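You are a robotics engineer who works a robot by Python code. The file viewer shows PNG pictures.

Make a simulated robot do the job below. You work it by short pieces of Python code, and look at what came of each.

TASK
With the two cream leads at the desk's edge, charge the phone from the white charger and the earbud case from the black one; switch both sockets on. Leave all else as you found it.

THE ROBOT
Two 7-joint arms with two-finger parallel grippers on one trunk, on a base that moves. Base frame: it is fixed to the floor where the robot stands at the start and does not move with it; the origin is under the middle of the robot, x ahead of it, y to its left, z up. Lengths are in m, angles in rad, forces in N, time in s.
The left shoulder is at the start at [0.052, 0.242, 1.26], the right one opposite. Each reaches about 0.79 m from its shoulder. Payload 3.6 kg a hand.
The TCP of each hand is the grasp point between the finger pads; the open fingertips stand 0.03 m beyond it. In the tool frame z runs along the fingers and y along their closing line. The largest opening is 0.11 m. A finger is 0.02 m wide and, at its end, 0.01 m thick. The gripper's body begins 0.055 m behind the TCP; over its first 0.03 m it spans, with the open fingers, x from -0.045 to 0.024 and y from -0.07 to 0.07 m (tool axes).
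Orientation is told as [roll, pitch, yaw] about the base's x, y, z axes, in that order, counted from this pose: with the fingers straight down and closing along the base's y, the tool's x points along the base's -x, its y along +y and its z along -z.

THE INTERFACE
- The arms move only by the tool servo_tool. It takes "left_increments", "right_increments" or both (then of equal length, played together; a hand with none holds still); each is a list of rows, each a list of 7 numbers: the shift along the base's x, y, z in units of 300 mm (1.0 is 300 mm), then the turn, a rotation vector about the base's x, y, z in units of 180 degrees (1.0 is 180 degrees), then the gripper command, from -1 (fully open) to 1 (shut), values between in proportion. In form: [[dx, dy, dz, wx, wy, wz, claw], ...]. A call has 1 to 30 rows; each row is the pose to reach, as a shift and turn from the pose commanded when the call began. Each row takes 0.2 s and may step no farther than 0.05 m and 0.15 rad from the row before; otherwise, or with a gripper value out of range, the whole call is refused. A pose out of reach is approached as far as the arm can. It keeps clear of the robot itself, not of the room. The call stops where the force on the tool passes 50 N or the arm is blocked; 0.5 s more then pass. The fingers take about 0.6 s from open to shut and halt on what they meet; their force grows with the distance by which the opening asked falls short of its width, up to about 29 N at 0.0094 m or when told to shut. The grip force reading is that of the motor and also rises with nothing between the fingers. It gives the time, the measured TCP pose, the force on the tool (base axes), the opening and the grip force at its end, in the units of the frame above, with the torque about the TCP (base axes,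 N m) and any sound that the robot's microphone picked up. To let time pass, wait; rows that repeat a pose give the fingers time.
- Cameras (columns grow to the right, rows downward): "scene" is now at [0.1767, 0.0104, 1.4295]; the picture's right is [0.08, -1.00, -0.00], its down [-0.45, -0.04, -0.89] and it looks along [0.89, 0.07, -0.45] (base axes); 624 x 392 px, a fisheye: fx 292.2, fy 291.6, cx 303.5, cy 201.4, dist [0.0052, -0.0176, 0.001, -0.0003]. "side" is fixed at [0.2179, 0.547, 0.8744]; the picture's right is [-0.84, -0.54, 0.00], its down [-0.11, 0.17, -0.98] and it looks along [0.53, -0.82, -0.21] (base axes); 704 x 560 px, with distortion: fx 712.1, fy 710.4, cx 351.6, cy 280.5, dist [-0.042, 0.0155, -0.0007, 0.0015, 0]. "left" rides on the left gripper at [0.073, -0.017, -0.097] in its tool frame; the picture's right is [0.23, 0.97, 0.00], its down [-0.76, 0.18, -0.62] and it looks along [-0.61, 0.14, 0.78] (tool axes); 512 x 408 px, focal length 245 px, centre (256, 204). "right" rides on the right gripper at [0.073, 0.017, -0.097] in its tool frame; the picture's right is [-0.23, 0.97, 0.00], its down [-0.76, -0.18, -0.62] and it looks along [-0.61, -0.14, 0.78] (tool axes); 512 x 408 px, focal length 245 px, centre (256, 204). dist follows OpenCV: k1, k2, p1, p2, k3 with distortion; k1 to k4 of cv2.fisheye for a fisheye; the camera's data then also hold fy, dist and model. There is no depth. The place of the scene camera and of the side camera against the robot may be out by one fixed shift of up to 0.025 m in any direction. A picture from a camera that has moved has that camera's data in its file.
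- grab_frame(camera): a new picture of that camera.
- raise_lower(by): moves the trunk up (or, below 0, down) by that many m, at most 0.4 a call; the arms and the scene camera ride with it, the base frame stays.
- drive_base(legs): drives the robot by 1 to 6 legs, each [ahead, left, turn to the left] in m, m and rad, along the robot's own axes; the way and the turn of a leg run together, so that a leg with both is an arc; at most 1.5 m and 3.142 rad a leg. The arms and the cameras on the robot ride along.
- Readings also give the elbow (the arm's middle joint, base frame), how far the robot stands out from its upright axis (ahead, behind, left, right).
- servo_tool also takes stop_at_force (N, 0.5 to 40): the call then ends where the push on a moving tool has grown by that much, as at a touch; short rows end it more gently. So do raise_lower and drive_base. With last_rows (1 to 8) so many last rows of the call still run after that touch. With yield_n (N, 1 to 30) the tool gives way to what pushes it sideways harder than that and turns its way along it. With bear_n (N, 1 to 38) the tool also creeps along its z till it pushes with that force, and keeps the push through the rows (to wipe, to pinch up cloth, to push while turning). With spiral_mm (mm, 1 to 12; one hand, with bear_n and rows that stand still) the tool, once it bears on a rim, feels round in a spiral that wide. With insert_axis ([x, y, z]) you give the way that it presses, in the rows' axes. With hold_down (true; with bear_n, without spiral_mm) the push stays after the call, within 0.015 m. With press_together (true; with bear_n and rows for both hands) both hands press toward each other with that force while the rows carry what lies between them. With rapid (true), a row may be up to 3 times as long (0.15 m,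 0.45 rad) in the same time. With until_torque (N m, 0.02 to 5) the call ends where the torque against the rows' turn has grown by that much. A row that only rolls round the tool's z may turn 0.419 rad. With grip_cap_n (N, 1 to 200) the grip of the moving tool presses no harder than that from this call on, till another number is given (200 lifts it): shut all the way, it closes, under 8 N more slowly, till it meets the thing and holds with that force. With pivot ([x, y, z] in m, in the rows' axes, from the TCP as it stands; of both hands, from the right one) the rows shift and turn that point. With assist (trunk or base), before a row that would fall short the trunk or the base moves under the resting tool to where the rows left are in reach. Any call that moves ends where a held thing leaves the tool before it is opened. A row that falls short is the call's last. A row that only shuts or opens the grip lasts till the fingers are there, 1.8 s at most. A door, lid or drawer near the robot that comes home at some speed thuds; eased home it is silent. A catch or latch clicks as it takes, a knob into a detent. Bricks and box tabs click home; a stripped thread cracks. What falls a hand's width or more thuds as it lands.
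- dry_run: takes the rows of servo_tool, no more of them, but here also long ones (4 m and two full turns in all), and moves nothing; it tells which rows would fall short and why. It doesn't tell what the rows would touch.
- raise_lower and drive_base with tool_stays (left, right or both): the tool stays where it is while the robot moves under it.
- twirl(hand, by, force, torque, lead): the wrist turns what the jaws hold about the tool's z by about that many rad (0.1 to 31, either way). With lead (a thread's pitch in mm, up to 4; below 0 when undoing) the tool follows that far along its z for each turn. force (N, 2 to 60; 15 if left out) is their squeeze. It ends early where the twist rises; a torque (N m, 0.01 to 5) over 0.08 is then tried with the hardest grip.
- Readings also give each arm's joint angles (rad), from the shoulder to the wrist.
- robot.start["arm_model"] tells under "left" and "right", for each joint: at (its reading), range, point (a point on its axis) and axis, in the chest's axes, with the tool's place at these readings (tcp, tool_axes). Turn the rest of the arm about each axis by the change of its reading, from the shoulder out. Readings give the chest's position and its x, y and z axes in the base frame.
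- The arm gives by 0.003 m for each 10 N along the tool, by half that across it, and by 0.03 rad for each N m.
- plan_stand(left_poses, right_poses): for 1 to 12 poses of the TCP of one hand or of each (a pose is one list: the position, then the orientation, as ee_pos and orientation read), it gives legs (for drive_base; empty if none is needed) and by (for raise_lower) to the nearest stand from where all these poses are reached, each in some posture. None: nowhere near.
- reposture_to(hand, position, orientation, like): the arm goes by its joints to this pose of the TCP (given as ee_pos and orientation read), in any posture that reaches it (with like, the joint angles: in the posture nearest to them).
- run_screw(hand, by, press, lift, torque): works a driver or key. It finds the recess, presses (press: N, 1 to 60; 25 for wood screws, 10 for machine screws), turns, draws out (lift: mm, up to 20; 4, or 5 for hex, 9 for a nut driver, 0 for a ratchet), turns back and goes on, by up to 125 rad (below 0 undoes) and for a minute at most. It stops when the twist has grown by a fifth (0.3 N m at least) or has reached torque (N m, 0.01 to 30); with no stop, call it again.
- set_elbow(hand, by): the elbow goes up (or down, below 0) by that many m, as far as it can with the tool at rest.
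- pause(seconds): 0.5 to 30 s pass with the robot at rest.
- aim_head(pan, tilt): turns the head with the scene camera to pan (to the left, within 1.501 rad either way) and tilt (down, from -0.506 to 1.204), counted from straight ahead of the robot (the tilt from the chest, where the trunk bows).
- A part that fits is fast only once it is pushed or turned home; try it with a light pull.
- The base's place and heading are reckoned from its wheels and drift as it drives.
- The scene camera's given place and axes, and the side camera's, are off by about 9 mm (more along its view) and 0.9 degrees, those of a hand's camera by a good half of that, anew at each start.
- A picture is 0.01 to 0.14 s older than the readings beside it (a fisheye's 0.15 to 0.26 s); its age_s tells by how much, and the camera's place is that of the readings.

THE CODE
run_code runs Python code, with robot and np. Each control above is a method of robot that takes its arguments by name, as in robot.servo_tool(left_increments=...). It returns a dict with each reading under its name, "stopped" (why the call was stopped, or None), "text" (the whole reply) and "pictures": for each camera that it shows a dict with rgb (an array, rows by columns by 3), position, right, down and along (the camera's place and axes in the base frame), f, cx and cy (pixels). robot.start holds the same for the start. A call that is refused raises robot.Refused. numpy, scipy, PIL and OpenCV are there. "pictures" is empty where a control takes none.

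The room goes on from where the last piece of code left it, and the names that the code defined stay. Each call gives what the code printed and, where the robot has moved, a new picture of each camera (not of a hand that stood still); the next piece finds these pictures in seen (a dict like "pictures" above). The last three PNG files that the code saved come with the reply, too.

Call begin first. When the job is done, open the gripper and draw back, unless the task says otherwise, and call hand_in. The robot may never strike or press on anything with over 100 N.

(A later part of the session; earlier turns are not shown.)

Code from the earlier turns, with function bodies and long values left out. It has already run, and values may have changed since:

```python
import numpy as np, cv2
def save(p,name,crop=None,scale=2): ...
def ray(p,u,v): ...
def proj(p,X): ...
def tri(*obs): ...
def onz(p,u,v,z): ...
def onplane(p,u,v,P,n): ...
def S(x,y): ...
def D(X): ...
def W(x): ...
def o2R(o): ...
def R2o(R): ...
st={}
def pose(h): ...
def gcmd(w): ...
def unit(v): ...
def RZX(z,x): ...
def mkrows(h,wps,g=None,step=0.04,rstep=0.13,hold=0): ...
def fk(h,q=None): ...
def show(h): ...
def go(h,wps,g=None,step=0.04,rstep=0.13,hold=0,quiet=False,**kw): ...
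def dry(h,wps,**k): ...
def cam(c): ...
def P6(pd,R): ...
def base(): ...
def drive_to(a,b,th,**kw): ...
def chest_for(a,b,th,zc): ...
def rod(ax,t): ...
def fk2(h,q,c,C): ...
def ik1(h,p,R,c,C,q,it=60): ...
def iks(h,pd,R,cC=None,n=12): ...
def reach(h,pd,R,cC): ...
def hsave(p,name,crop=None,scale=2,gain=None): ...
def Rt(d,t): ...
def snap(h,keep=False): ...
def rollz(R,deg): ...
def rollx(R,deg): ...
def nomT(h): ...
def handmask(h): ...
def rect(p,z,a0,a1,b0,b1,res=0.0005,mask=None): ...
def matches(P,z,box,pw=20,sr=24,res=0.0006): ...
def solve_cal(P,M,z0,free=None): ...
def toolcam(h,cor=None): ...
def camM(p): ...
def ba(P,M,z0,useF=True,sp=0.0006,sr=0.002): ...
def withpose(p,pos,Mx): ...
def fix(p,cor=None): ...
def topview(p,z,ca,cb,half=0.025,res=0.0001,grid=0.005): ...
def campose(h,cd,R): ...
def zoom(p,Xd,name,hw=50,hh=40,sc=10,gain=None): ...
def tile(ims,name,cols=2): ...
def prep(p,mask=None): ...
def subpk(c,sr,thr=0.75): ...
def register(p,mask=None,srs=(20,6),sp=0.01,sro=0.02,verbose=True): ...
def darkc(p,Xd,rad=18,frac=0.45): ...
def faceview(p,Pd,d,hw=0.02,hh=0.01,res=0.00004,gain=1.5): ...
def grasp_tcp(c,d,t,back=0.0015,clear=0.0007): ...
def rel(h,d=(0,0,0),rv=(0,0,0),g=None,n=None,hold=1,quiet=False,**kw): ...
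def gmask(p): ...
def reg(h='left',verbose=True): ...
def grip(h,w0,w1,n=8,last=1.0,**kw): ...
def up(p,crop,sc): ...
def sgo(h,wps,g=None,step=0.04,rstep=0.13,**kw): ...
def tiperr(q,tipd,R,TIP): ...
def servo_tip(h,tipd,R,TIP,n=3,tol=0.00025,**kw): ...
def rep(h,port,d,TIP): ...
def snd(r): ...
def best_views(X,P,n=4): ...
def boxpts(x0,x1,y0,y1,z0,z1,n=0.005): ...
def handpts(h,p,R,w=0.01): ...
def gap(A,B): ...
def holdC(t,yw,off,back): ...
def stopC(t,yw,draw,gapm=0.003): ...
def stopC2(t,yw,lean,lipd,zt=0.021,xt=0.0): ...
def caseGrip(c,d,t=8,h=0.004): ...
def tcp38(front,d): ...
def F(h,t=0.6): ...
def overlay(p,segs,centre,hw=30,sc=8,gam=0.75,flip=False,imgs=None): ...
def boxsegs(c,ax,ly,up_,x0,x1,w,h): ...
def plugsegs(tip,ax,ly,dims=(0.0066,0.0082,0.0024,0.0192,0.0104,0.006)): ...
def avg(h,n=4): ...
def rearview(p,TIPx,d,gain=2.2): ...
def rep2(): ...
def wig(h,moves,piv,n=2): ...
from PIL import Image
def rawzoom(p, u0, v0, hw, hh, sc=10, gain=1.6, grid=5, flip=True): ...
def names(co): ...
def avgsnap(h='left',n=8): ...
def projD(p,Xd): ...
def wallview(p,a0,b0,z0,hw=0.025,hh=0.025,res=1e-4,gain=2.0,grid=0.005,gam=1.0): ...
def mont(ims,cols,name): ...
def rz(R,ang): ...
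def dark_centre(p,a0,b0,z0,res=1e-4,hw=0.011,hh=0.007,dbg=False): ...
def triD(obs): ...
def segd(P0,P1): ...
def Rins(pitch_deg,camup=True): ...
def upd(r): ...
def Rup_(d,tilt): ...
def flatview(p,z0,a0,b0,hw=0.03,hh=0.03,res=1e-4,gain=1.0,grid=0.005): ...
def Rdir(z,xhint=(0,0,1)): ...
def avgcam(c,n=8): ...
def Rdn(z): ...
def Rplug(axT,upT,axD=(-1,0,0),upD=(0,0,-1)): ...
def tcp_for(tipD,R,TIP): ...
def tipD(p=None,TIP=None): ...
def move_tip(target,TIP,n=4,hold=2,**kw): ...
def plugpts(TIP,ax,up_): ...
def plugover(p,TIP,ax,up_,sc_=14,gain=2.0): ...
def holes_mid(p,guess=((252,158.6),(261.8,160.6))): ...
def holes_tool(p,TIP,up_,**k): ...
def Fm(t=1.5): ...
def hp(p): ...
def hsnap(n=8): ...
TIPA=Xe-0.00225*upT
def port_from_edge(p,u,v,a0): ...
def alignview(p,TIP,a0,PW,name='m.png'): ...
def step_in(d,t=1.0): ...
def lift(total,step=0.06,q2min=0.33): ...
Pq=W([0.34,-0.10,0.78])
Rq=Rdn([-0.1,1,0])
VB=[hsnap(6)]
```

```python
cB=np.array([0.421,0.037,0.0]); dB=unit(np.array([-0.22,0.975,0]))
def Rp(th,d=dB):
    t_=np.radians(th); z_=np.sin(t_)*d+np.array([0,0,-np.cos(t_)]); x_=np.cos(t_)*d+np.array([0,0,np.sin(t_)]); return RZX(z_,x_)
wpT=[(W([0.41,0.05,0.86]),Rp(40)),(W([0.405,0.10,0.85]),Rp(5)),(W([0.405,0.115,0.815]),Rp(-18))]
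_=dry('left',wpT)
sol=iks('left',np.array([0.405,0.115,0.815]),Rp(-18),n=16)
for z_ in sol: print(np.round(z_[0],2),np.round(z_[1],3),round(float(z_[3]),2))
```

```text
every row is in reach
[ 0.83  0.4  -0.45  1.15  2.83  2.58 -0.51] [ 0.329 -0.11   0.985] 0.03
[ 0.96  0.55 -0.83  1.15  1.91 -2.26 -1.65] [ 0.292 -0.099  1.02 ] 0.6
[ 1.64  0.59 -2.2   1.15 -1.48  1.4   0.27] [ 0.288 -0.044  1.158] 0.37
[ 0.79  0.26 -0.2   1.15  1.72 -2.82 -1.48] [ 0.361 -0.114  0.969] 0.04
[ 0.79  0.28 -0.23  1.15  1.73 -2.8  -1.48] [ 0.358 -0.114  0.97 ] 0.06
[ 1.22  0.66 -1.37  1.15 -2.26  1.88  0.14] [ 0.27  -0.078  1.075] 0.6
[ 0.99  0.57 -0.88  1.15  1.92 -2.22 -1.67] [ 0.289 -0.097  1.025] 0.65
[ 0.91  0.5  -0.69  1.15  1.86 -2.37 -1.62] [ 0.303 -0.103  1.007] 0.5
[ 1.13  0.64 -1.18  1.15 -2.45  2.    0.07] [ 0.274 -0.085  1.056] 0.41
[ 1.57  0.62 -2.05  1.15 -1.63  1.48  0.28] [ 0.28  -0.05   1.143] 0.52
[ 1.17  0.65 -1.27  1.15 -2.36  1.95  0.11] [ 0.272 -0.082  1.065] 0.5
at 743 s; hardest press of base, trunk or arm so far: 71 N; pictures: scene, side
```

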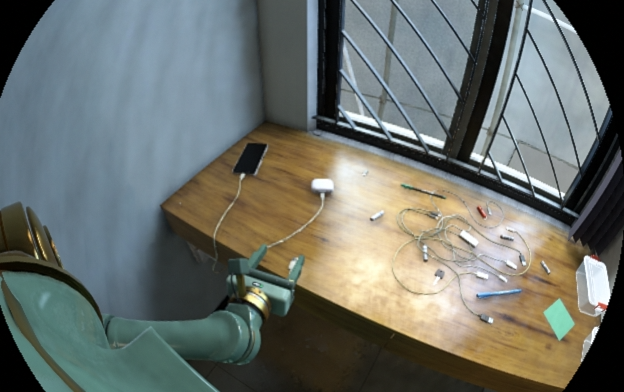

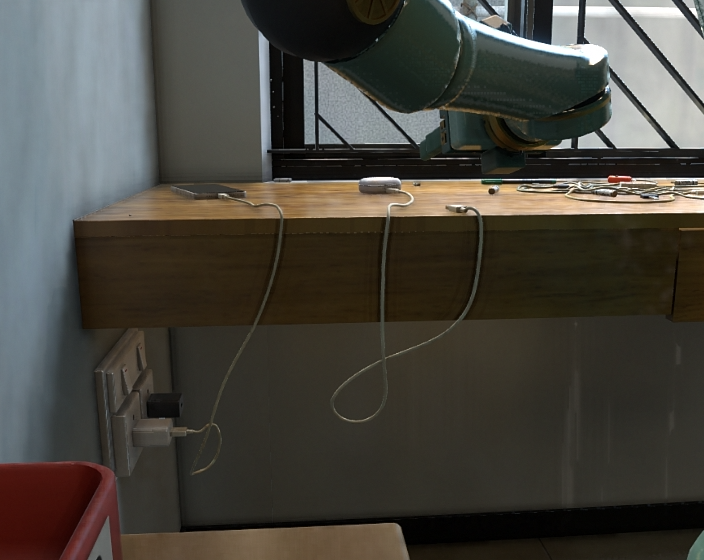

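```python
for w_ in wpT:
    r=sgo('left',[w_],step=0.03,rstep=0.1,hold=1)
pB=hsnap(10)
uv=proj(pB,W([0.416,0.059,0.7635])); print(uv, D(pB['position']))
Image.fromarray(rawzoom(pB,uv[0],uv[1],30,30,sc=16,gain=1.0,flip=False)).save('m.png')
```

```text
left D [0.41   0.0498 0.8589] z [-0.1349  0.6221 -0.7712] x [-0.1729  0.7516  0.6365] w 0.0696 gf 0.2 F [-0.4841 -1.1383 -0.5   ] elbow [ 0.2288 -0.2632  0.9535] wrist [ 0.4353 -0.0689  1.0055] q [0.225, 0.731, -0.515, 2.232, 2.679, 1.787, 0.487]
left D [0.4068 0.0995 0.8504] z [-0.0236  0.0858 -0.996 ] x [-0.2204  0.9714  0.0889] w 0.0696 gf 0.1 F [-0.0621 -0.5798  0.4   ] elbow [ 0.291  -0.1651  0.9563] wrist [0.4112 0.0824 1.0398] q [0.602, 0.511, -0.391, 1.726, 2.831, 2.398, -0.192]
left D [0.4056 0.1179 0.8155] z [ 0.0681 -0.3013 -0.9511] x [-0.2067  0.9284 -0.3089] w 0.0696 gf 0.0 F [-0.461  -0.2783  0.4   ] elbow [ 0.34   -0.1088  0.9807] wrist [0.3921 0.1723 0.9966] q [0.815, 0.354, -0.365, 1.152, 2.686, 2.655, -0.611]
[242.8011 183.4574] [0.3704 0.1999 0.8808]
at 748 s; hardest press of base, trunk or arm so far: 71 N; pictures: scene, left, side, m.png
```

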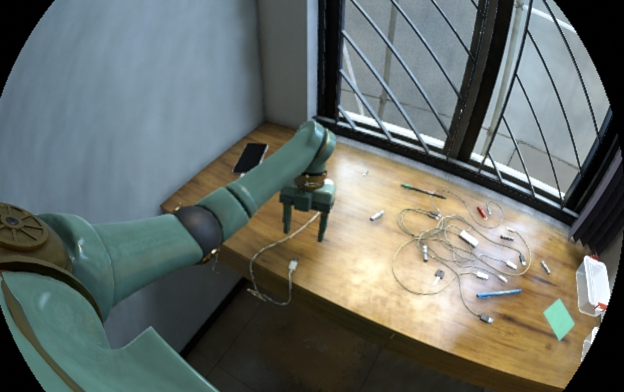

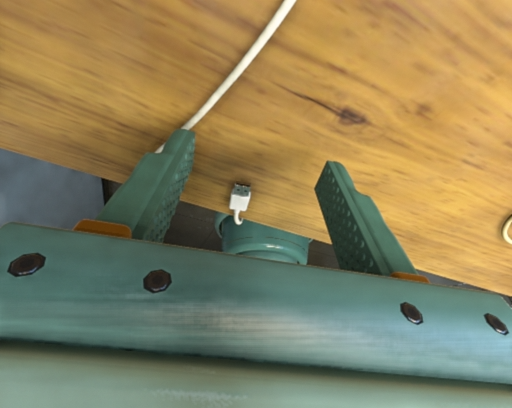

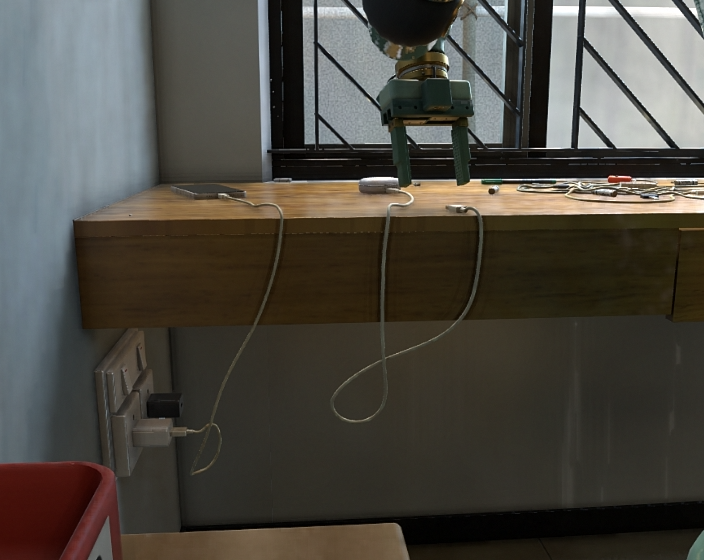

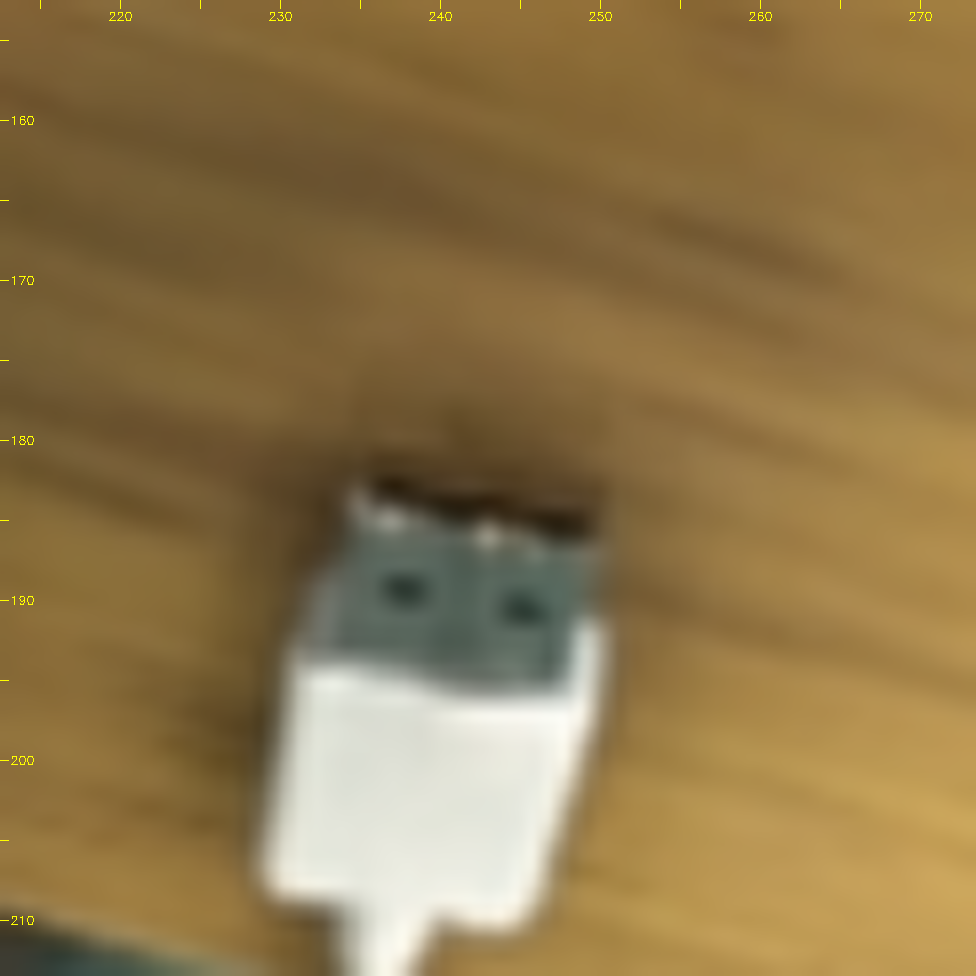

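```python
for w_ in wpT[1::-1]+[(W([0.42,-0.005,0.85]),Rp(75))]:
    r=sgo('left',[w_],step=0.03,rstep=0.1,quiet=True)
show('left')
RgB=Rp(87)
TB=cB-0.0228*dB+np.array([0,0,0.772])
r=sgo('left',[(W(TB+[0,0,0.022]),RgB)],g=gcmd(0.04),hold=3,step=0.02)
VB.append(hsnap(6))
mont([flatview(VB[-1],0.767,0.42,0.035,hh=0.035,gain=0.9)],1,'m.png')
```

```text
left D [ 0.4171 -0.0048  0.8495] z [-0.2107  0.9421 -0.2607] x [-0.0572  0.2544  0.9654] w 0.0696 gf 0.0 F [ 1.2198 -0.0444 -0.2   ] elbow [ 0.3623 -0.4575  0.9146] wrist [ 0.4581 -0.1857  0.8987] q [-0.415, 0.185, -0.206, 2.19, 1.943, 0.733, 0.93]
left D [0.4254 0.0171 0.795 ] z [-0.2219  0.9738 -0.0498] x [-0.0125  0.0482  0.9988] w 0.0403 gf 0.0 F [-0.4202 -0.0585  0.3   ] elbow [ 0.3845 -0.4307  0.9   ] wrist [ 0.4676 -0.1707  0.8045] q [-0.305, 0.133, -0.227, 1.794, 1.129, 0.665, 1.772]
at 755 s; hardest press of base, trunk or arm so far: 71 N; pictures: scene, left, side, m.png
```

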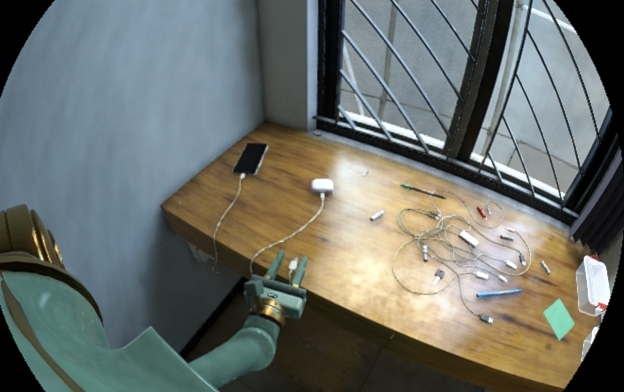

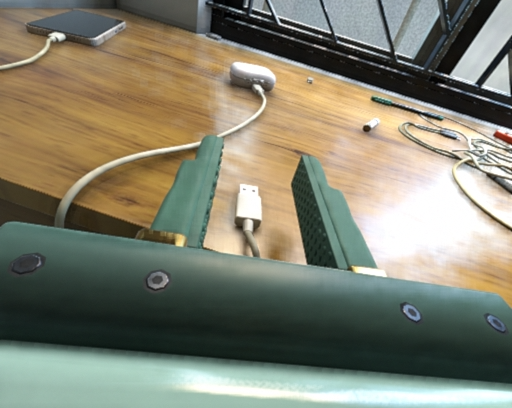

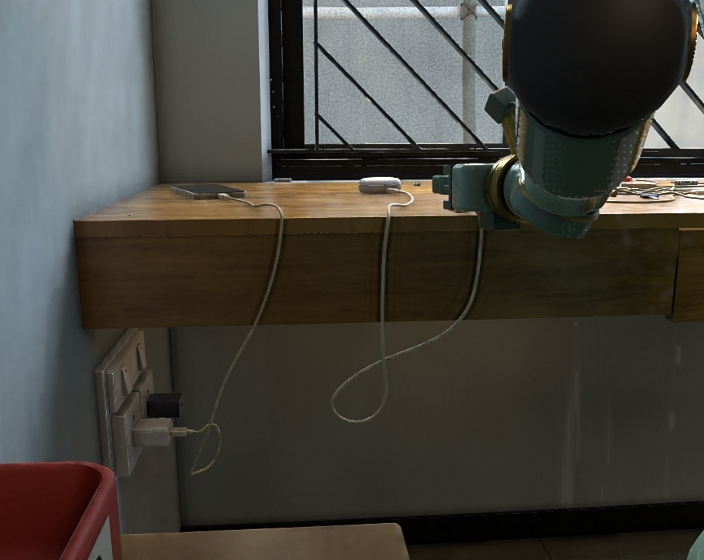

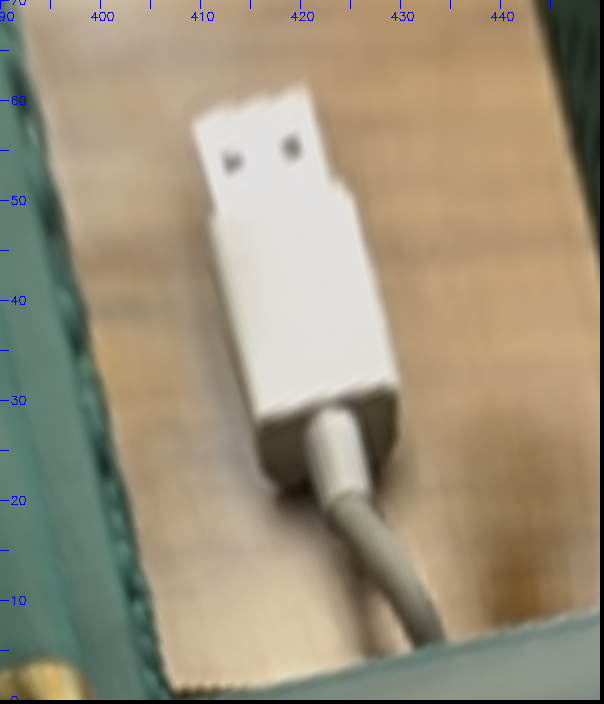

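```python
cB=np.array([0.4203,0.040,0.0]); dB=unit(np.array([-0.225,0.974,0]))
TB=cB-0.0230*dB+np.array([0,0,0.772])
cur=D(pose('left')[0])
r=rel('left',d=(TB[0]-cur[0],TB[1]-cur[1],-0.016),n=3,hold=2)
cur=D(pose('left')[0])
r=rel('left',d=(TB[0]-cur[0],TB[1]-cur[1],0.7685-cur[2]),n=9,hold=0,stop_at_force=2.5); print(r['stopped'])
print(Fm(1.0))
VB.append(hsnap(6))
mont([flatview(VB[-1],0.767,0.42,0.035,hw=0.04,hh=0.035,gain=0.9)],1,'m.png')
```

```text
left D [0.4274 0.0151 0.7776] z [-0.2229  0.9736 -0.0498] x [-0.0125  0.0482  0.9988] w 0.0403 gf 0.0 F [ 0.8173 -0.7429  0.2   ] elbow [ 0.3774 -0.4238  0.9004] wrist [ 0.4698 -0.1706  0.7892] q [-0.281, 0.147, -0.255, 1.726, 1.077, 0.714, 1.826]
STOPPED stopped in row 9 (left hand): the force on the tool changed by as much as was asked; the commanded pose now lies on the row's line, as far along as the tool got
left D [0.4259 0.0179 0.7717] z [-0.2229  0.9736 -0.0498] x [-0.0114  0.0484  0.9988] w 0.0403 gf 0.6 F [ 0.4574 -0.7217  1.6   ] elbow [ 0.3771 -0.4155  0.8975] wrist [ 0.4676 -0.1692  0.7812] q [-0.265, 0.159, -0.265, 1.688, 1.056, 0.733, 1.855]
stopped in row 9 (left hand): the force on the tool changed by as much as was asked; the commanded pose now lies on the row's line, as far along as the tool got
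[-0.1965 -0.6913  1.56  ]
at 760 s; hardest press of base, trunk or arm so far: 71 N; pictures: scene, left, side, m.png
```

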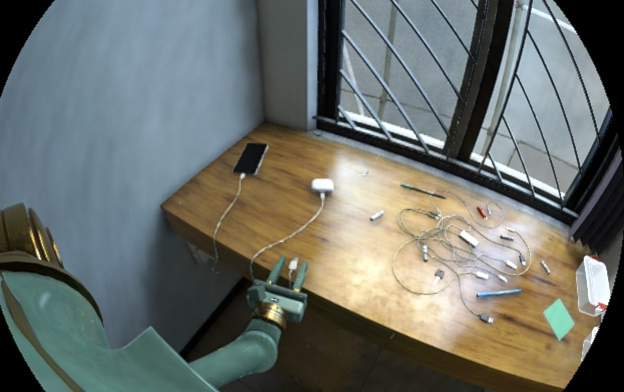

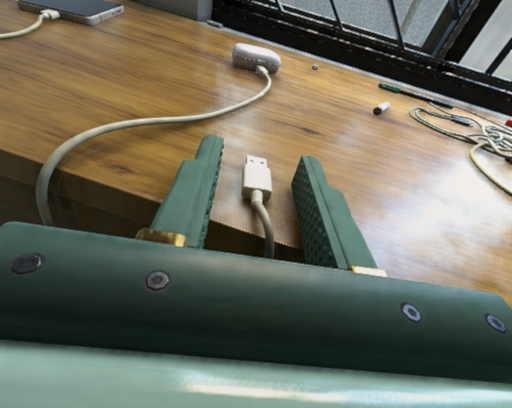

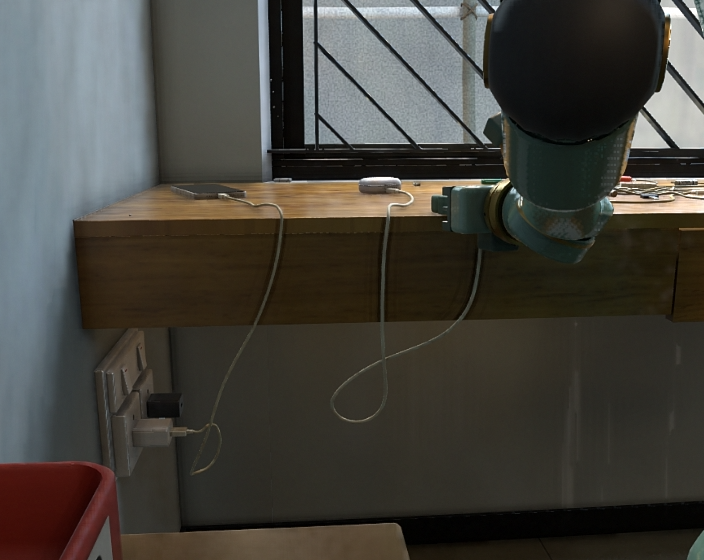

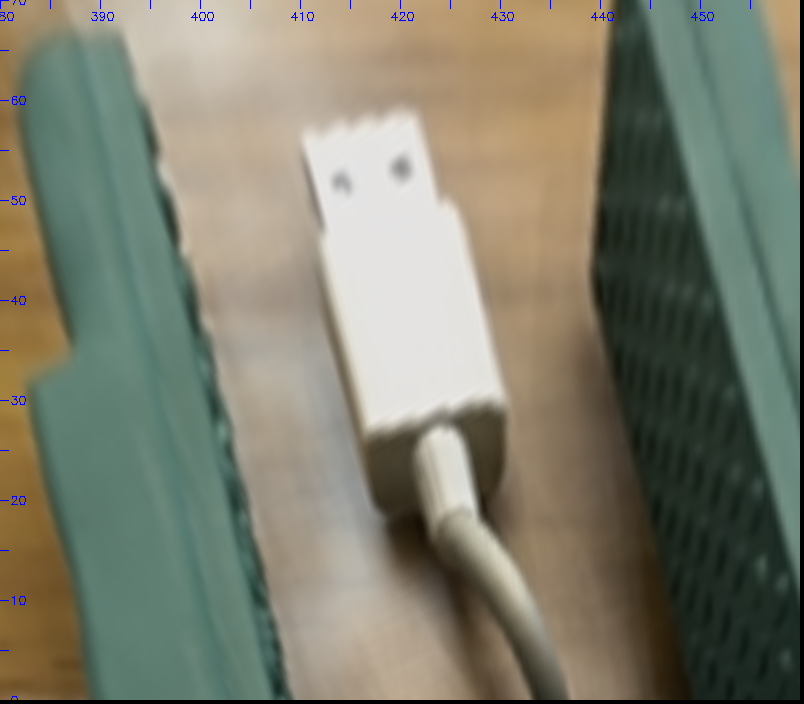

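```python
tp_=D(VB[-1]['tp']); off=np.array([0.4213,0.0382,0])-tp_; al=off@dB; lat=off@np.array([dB[1],-dB[0],0]); print(al,lat)
r=rel('left',d=(0,0,0.0015),n=1,hold=1,quiet=True)
mv=dB*(al-0.0228)+np.array([dB[1],-dB[0],0])*lat
r=rel('left',d=(mv[0],mv[1],0),n=2,hold=2); print(Fm(1.0))
r=grip('left',0.04,0.012,n=12,last=1.0)
print(Fm(1.0))
pB0=hsnap(8)
mont([flatview(pB0,0.767,0.42,0.035,hw=0.04,hh=0.035,gain=0.9),rawzoom(pB0,258,180,35,43,sc=8,gain=1,flip=False)],2,'m.png')
```

```text
0.02079724735940813 9.031223001893393e-05
left D [0.4279 0.0164 0.772 ] z [-0.2239  0.9733 -0.0508] x [-0.0127  0.0492  0.9987] w 0.0403 gf 0.0 F [ 0.6986 -0.4025  0.    ] elbow [ 0.3764 -0.4168  0.8991] wrist [ 0.4684 -0.1707  0.7824] q [-0.271, 0.157, -0.265, 1.696, 1.058, 0.731, 1.852]
[ 0.1257 -0.0825 -0.34  ]
left D [0.4282 0.0159 0.7722] z [-0.2239  0.9732 -0.0528] x [-0.0115  0.0515  0.9986] w 0.0141 gf 27.2 F [0.5603 0.078  0.6   ] elbow [ 0.3754 -0.4145  0.9029] wrist [ 0.4689 -0.1709  0.7829] q [-0.272, 0.155, -0.264, 1.698, 1.063, 0.728, 1.847]
[ 0.4911 -0.2458  1.51  ]
at 767 s; hardest press of base, trunk or arm so far: 71 N; pictures: scene, left, side, m.png
```

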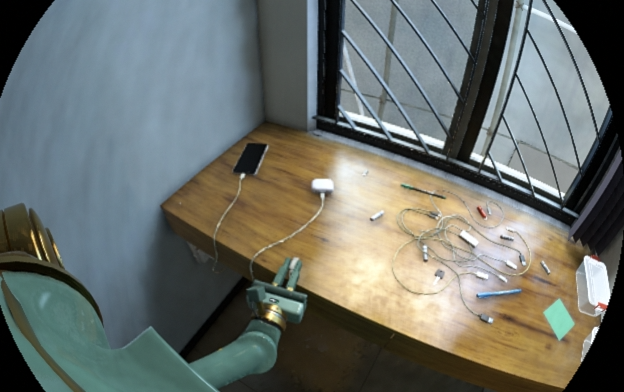

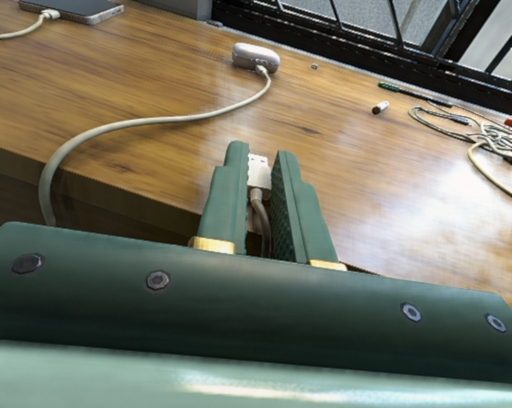

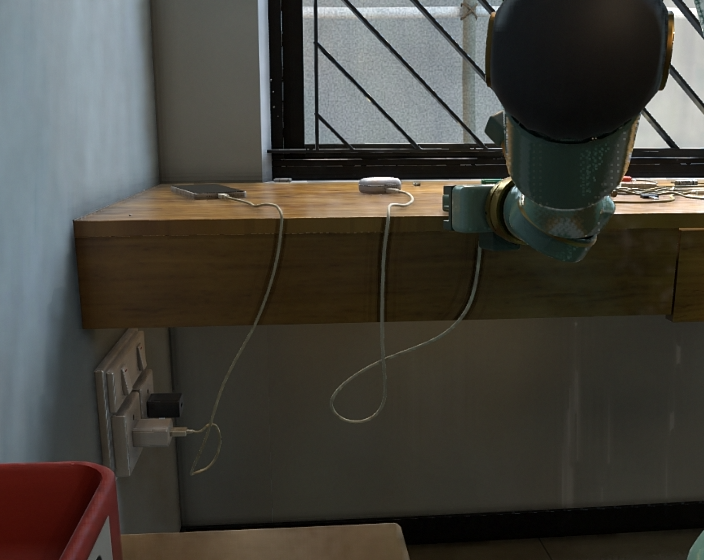

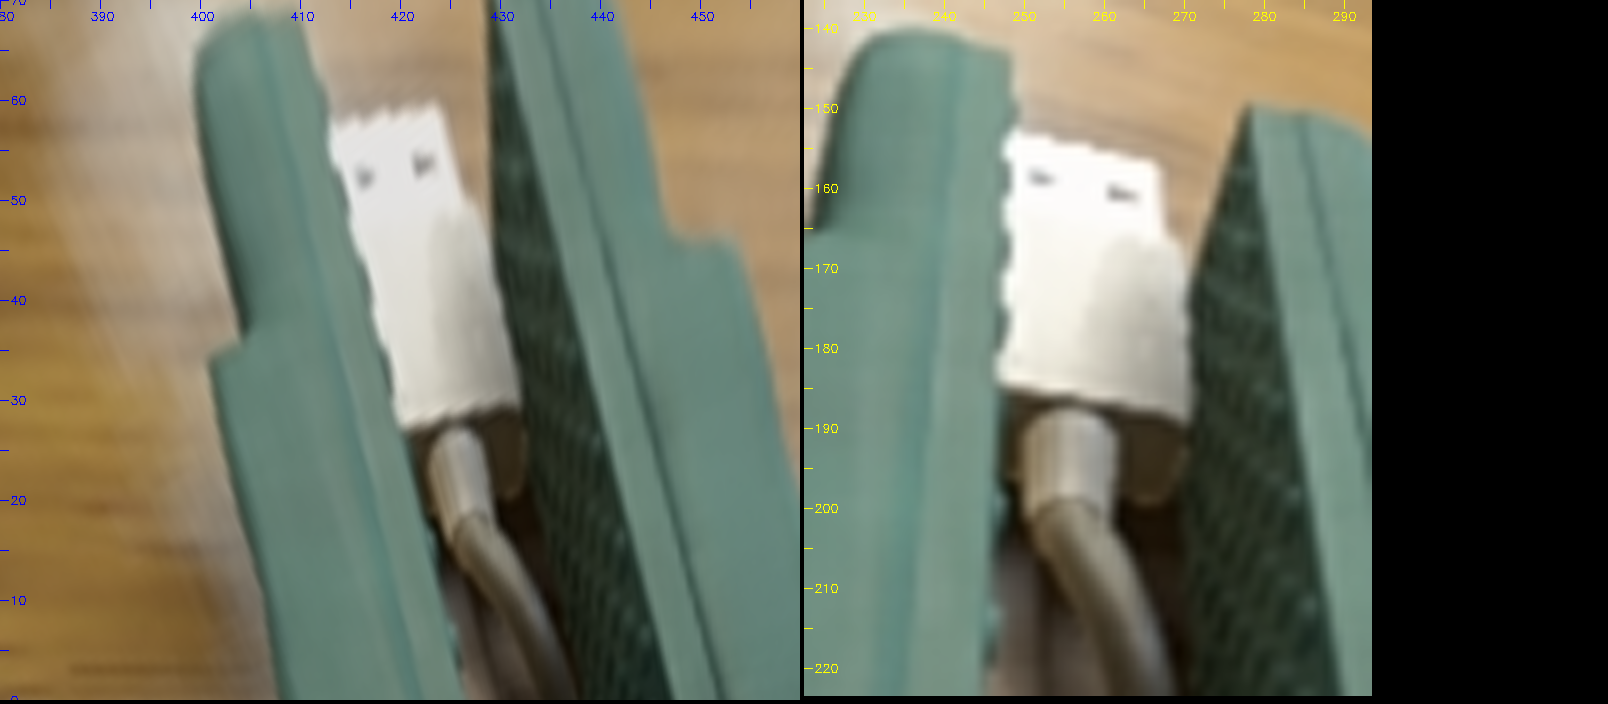

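```python
tp_,tR_=np.array(pB0['tp']),np.array(pB0['tR'])
upB=tR_.T@np.array([0,0,1.]); upB[1]=0; upB=unit(upB); axB=np.cross([0,1,0],upB); axB=unit(axB*np.sign(axB[2]))
Xe=tR_.T@(onz(pB0,257.7,154.7,0.7658)-tp_)
TIPB=Xe-0.00225*upB
hs,ht=holes_tool(pB0,TIPB,upB,guess=((252,158.7),(262.2,160.7))); print(hs,ht.mean(0)*1000)
TIPB[1]=ht.mean(0)[1]
print('TIPB',TIPB*1000,axB,upB,'TIPA',TIPA*1000)
r=rel('left',d=(0.0,0.0,0.018),n=4,hold=1)
r=sgo('left',[(W([0.415,-0.04,0.80]),Rp(88)),(W([0.375,-0.10,0.78]),Rup_([-0.1,1],90))],step=0.02)
pB1=hsnap(6)
mont([rawzoom(pB0,258,180,35,45,sc=8,gain=1,flip=False),rawzoom(pB1,258,180,35,45,sc=8,gain=1,flip=False)],2,'m.png')
```

```text
[[251.9927 158.7676]
 [262.0242 160.7797]] [-4.2001 -0.0888 40.281 ]
TIPB [-6.1179 -0.0888 46.399 ] [ 0.0548 -0.      0.9985] [ 0.9985  0.     -0.0548] TIPA [-5.0616  0.155  45.1227]
left D [0.4267 0.0158 0.7907] z [-0.2248  0.9729 -0.0538] x [-0.0117  0.0525  0.9986] w 0.0141 gf 27.7 F [-0.1011 -0.2996 -1.1   ] elbow [ 0.3842 -0.4287  0.9019] wrist [ 0.4685 -0.1709  0.8013] q [-0.3, 0.136, -0.234, 1.78, 1.127, 0.675, 1.773]
left D [ 0.3746 -0.1     0.7803] z [-0.092   0.9958  0.0036] x [ 0.0016 -0.0035  1.    ] w 0.0141 gf 27.5 F [ 0.5177 -0.6419 -0.4   ] elbow [ 0.2767 -0.4825  0.9651] wrist [ 0.3908 -0.2909  0.7796] q [-0.59, 0.476, -0.325, 1.813, 0.796, 0.988, 2.155]
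at 771 s; hardest press of base, trunk or arm so far: 71 N; pictures: scene, left, side, m.png
```

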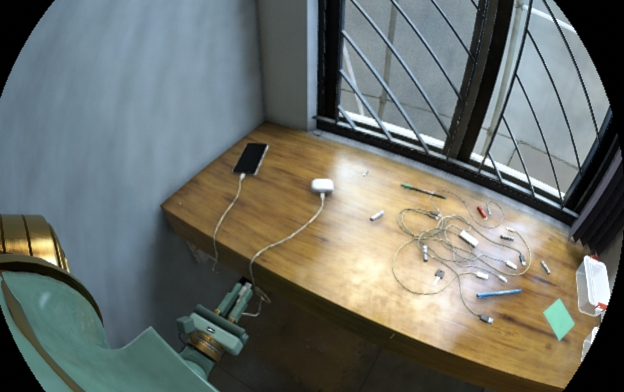

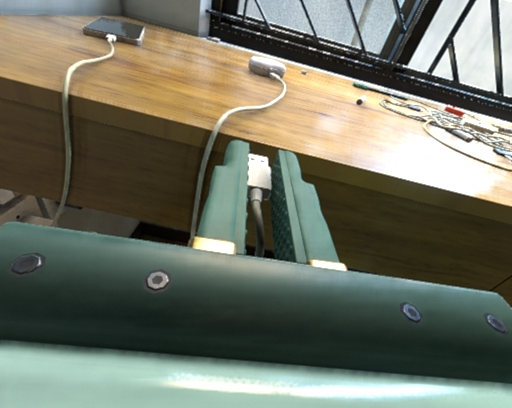

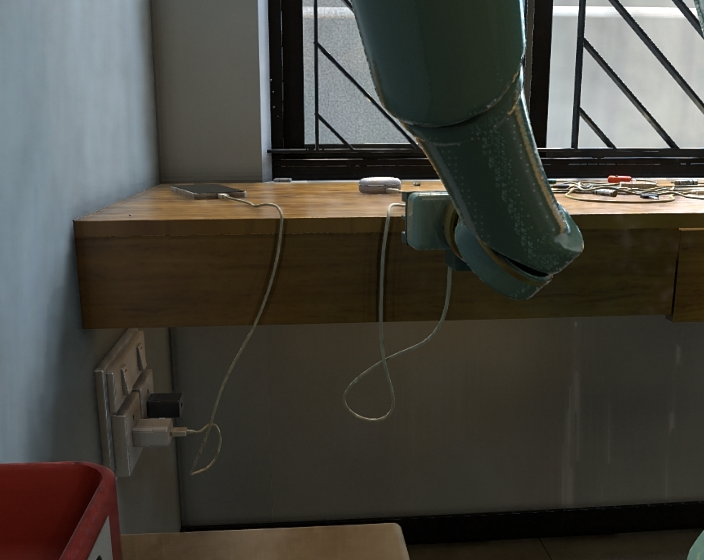

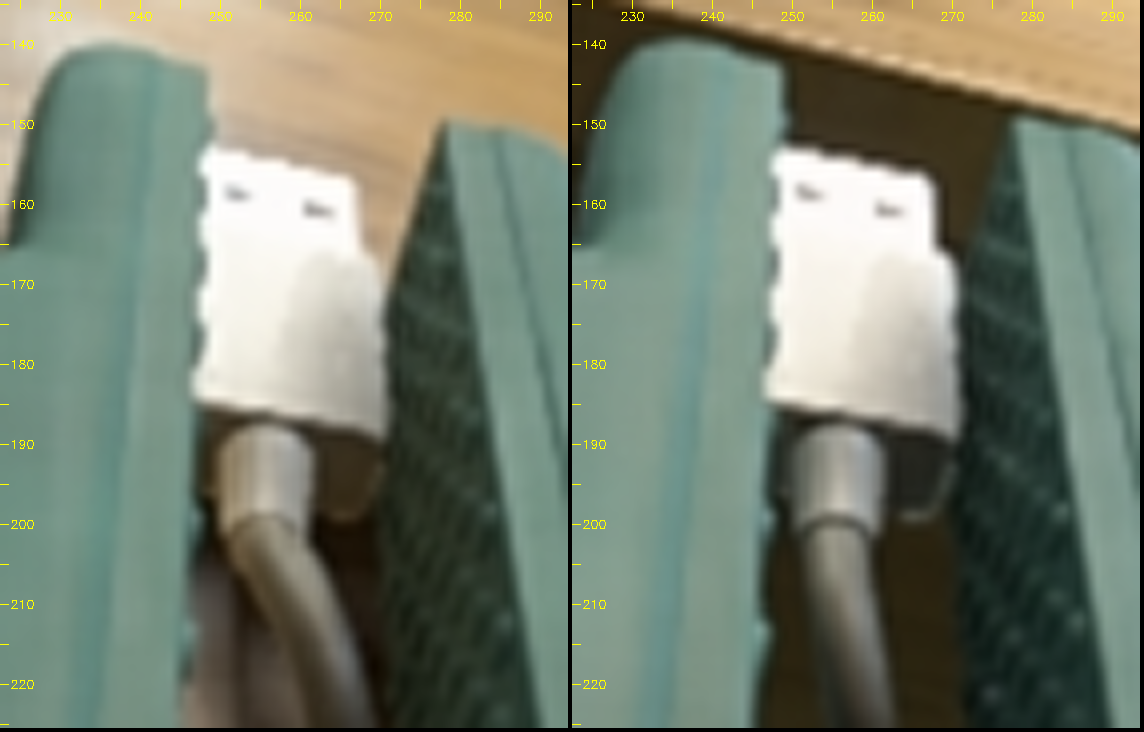

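```python
Pq=W([0.375,-0.10,0.77]); Rq=Rup_([-0.1,1],90)
r=sgo('left',[(Pq,rz(Rq,a_)) for a_ in (1.0,2.0,np.pi)])
lift(-0.12)
pv=avgcam('side',2); Image.fromarray(np.clip(pv['rgb']*1.5,0,255).astype(np.uint8)[150:560,200:600]).resize((1000,1025),Image.LANCZOS).save('d.png')
```

```text
left D [ 0.3752 -0.1011  0.7705] z [-0.0926  0.9957 -0.0012] x [ 0.0047 -0.0008 -1.    ] w 0.0141 gf 27.1 F [-0.2783  0.461   0.2   ] elbow [ 0.4424 -0.5131  0.9465] wrist [ 0.3926 -0.2916  0.7702] q [-0.606, -0.124, 0.218, 1.77, -0.321, 0.651, 0.024]
z 1.136 q [-0.611, 0.295, -0.162, 1.778, 0.52, 0.876, -0.737] elb [ 0.328 -0.494  0.903] tcp [ 0.376 -0.101  0.711] None
z 1.076 q [-0.393, 0.714, -0.675, 1.789, 0.85, 1.435, -1.206] elb [ 0.228 -0.403  0.859] tcp [ 0.376 -0.101  0.65 ] None
at 783 s; hardest press of base, trunk or arm so far: 71 N; pictures: scene, right, left, side, d.png
```

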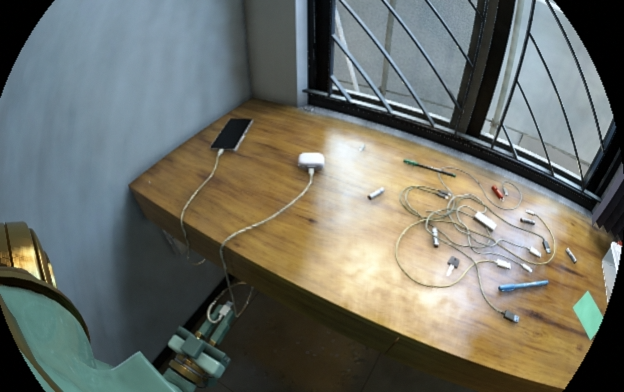

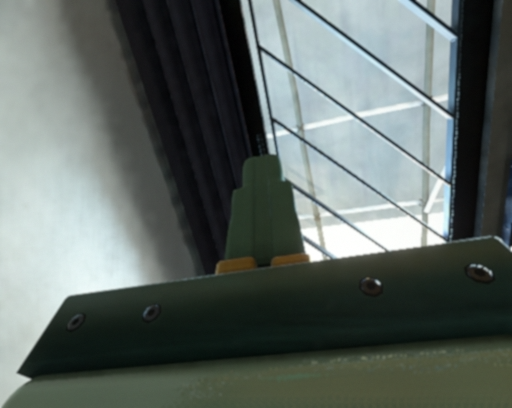

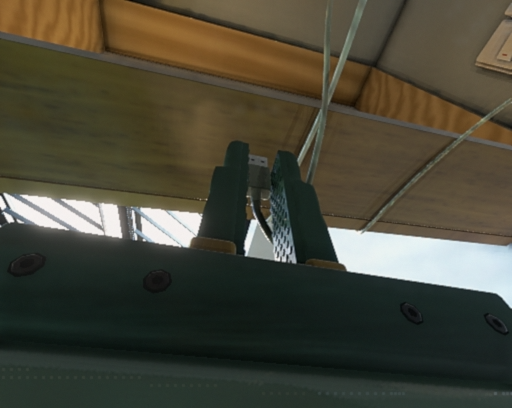

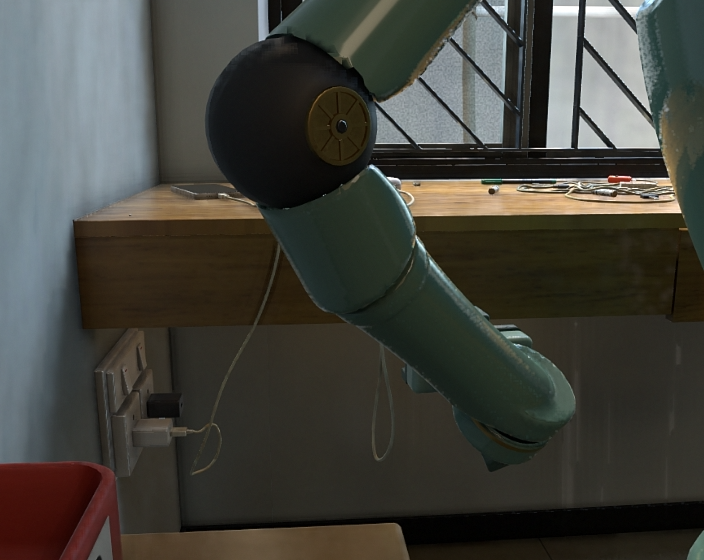

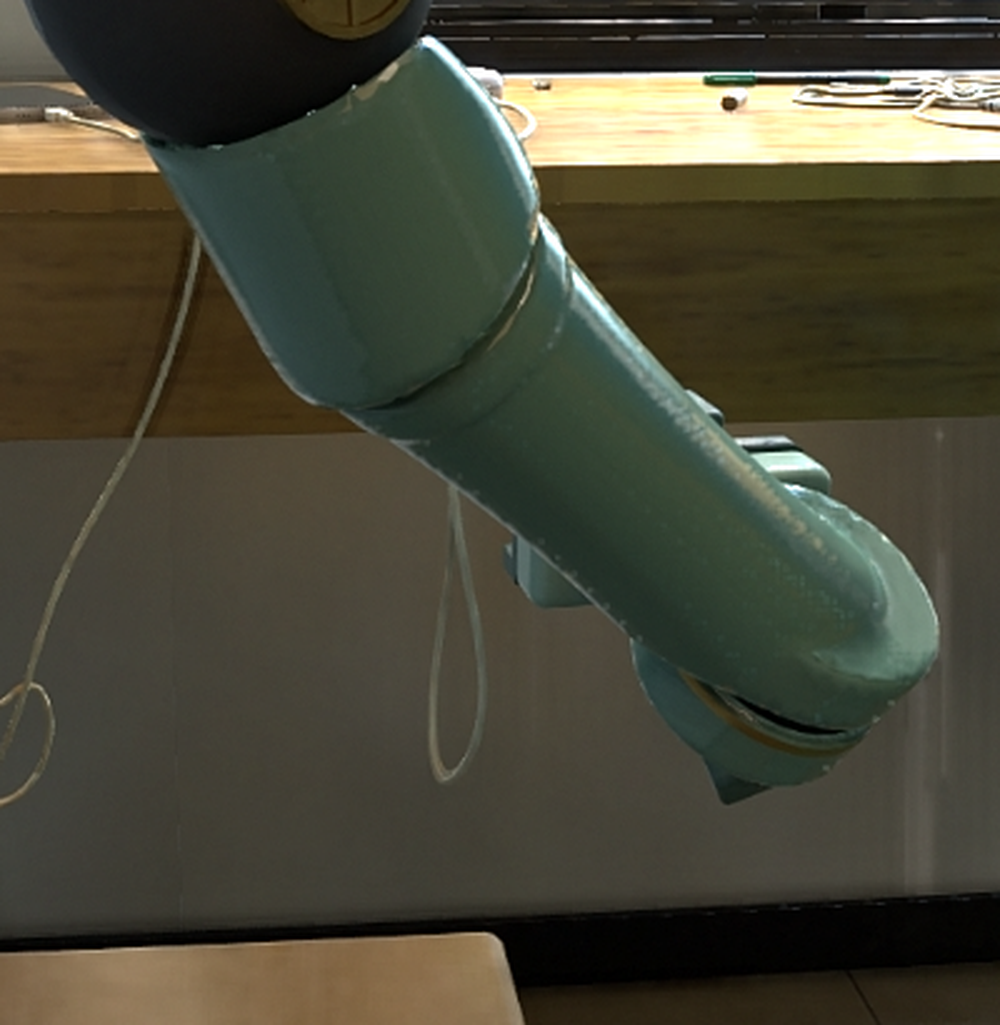

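```python
lift(-0.18,q2min=0.25); show('right'); base()
r=sgo('left',[(W([0.375,-0.10,0.44]),Rdn([-0.1,1,0.03]))],step=0.02)
pv=hsnap(4); Image.fromarray(np.clip(pv['rgb']*1.7,0,255).astype(np.uint8)[::-1,::-1]).resize((1024,816),Image.LANCZOS).save('l.png')
```

```text
z 1.016 q [-0.545, 0.449, -0.316, 1.782, 0.585, 1.145, -0.902] elb [ 0.289 -0.448  0.808] tcp [ 0.375 -0.101  0.591] None
z 0.955 q [-0.569, 0.246, -0.119, 1.777, 0.291, 1.04, -0.63] elb [ 0.342 -0.461  0.759] tcp [ 0.376 -0.1    0.53 ] None
z 0.896 q [-0.539, 0.14, -0.026, 1.754, 0.091, 1.066, -0.48] elb [ 0.374 -0.448  0.712] tcp [ 0.375 -0.101  0.469] None
right D [1.0632 0.1511 1.0675] z [ 0.0787  0.9422 -0.3257] x [-0.0271 -0.3246 -0.9455] w 0.0 gf 22.7 F [ 0.0195 -0.1401  0.4   ] elbow [ 1.2159 -0.1498  0.9237] wrist [ 1.0474 -0.0275  1.129 ] q [2.267, 1.295, -0.78, 2.138, -2.492, 1.808, -2.953]
base D [ 0.658  -0.4084] head [0.0663 0.9978] th -0.99 out [0.616, 0.321, 0.351, 0.61] chest [ 0.6719 -0.226   0.8958]
left D [ 0.3756 -0.0996  0.4402] z [-0.1026  0.9944  0.0259] x [ 0.0041  0.0265 -0.9996] w 0.0141 gf 28.0 F [-0.1809 -0.2394 -1.3   ] elbow [ 0.3743 -0.4328  0.6888] wrist [ 0.395  -0.2868  0.4356] q [-0.443, 0.133, -0.044, 1.593, 0.044, 1.173, -0.483]
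at 789 s; hardest press of base, trunk or arm so far: 71 N; pictures: scene, right, left, side, l.png
```

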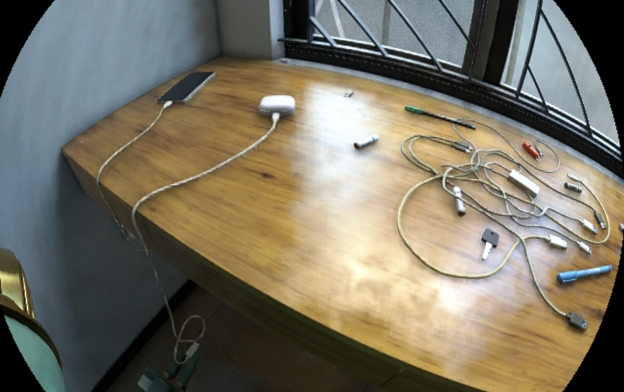

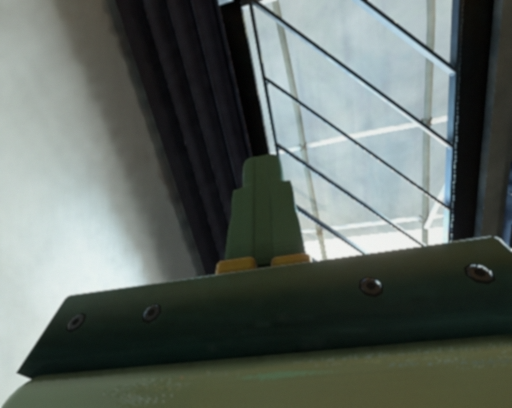

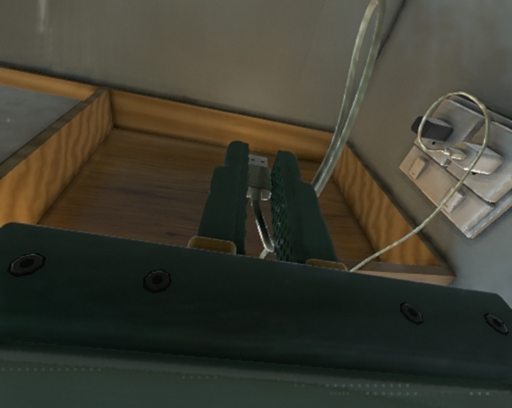

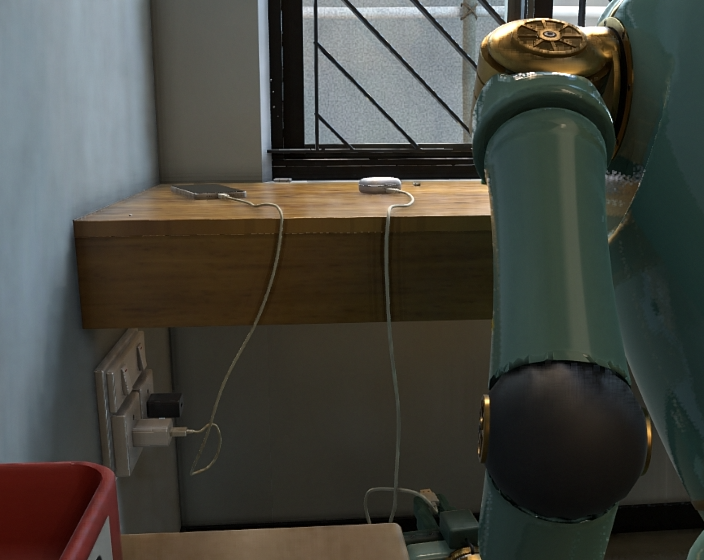

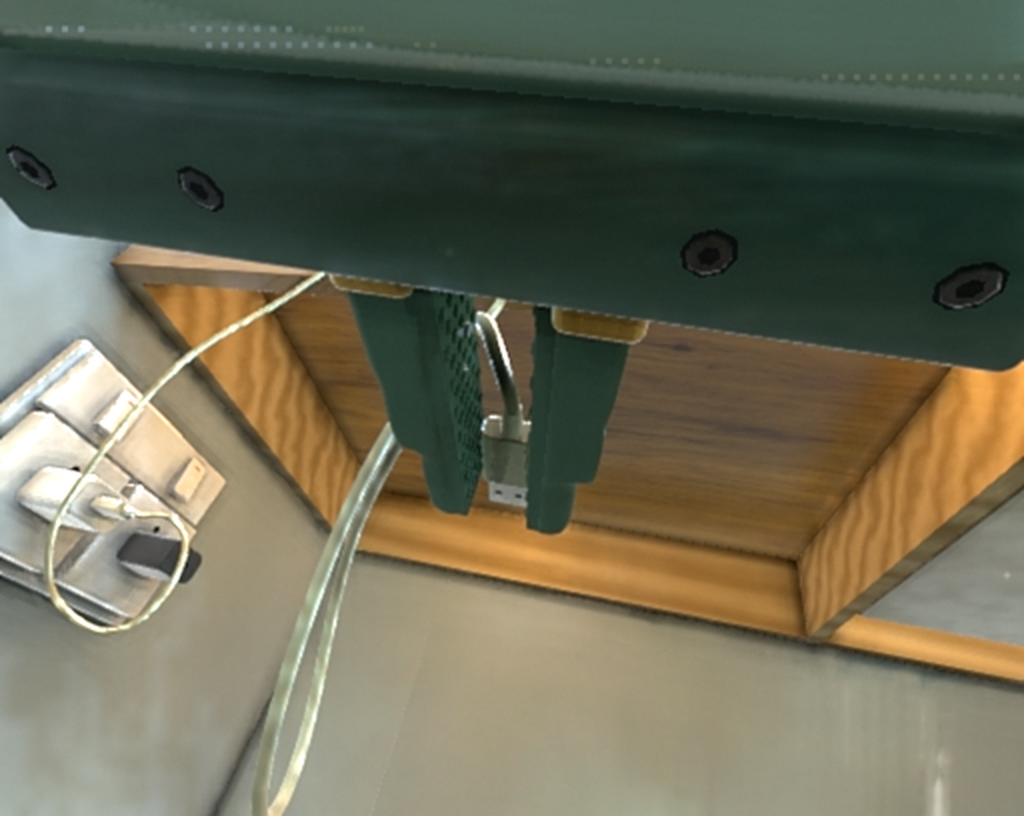

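```python
r=sgo('left',[(W([0.39,-0.03,0.435]),Rdn([-0.1,1,0.03])),(W([0.385,0.05,0.435]),Rdn([-0.15,0.99,0.04]))],step=0.02,rstep=0.09)
r=sgo('left',[(W([0.34,0.13,0.44]),Rdn([-0.35,0.94,0.05]))],step=0.02,rstep=0.09)
pv=hsnap(4); Image.fromarray(np.clip(pv['rgb']*1.7,0,255).astype(np.uint8)[::-1,::-1]).resize((1024,816),Image.LANCZOS).save('l.png')
```

```text
left D [0.3842 0.0493 0.4349] z [-0.1498  0.9877  0.0438] x [-0.0066  0.0433 -0.999 ] w 0.0141 gf 27.8 F [-0.3989  0.3014  0.    ] elbow [ 0.4014 -0.3546  0.6187] wrist [ 0.4127 -0.1362  0.4273] q [-0.11, 0.065, 0.003, 1.587, 0.19, 0.808, -0.482]
left D [0.3419 0.1322 0.4398] z [-0.3457  0.937   0.0497] x [-0.0189  0.0461 -0.9988] w 0.0141 gf 27.7 F [ 0.7199 -0.0426 -0.6   ] elbow [ 0.4355 -0.2888  0.5881] wrist [ 0.406  -0.0449  0.4305] q [0.134, -0.049, 0.171, 1.496, 0.295, 0.658, -0.562]
at 793 s; hardest press of base, trunk or arm so far: 71 N; pictures: scene, left, side, l.png
```

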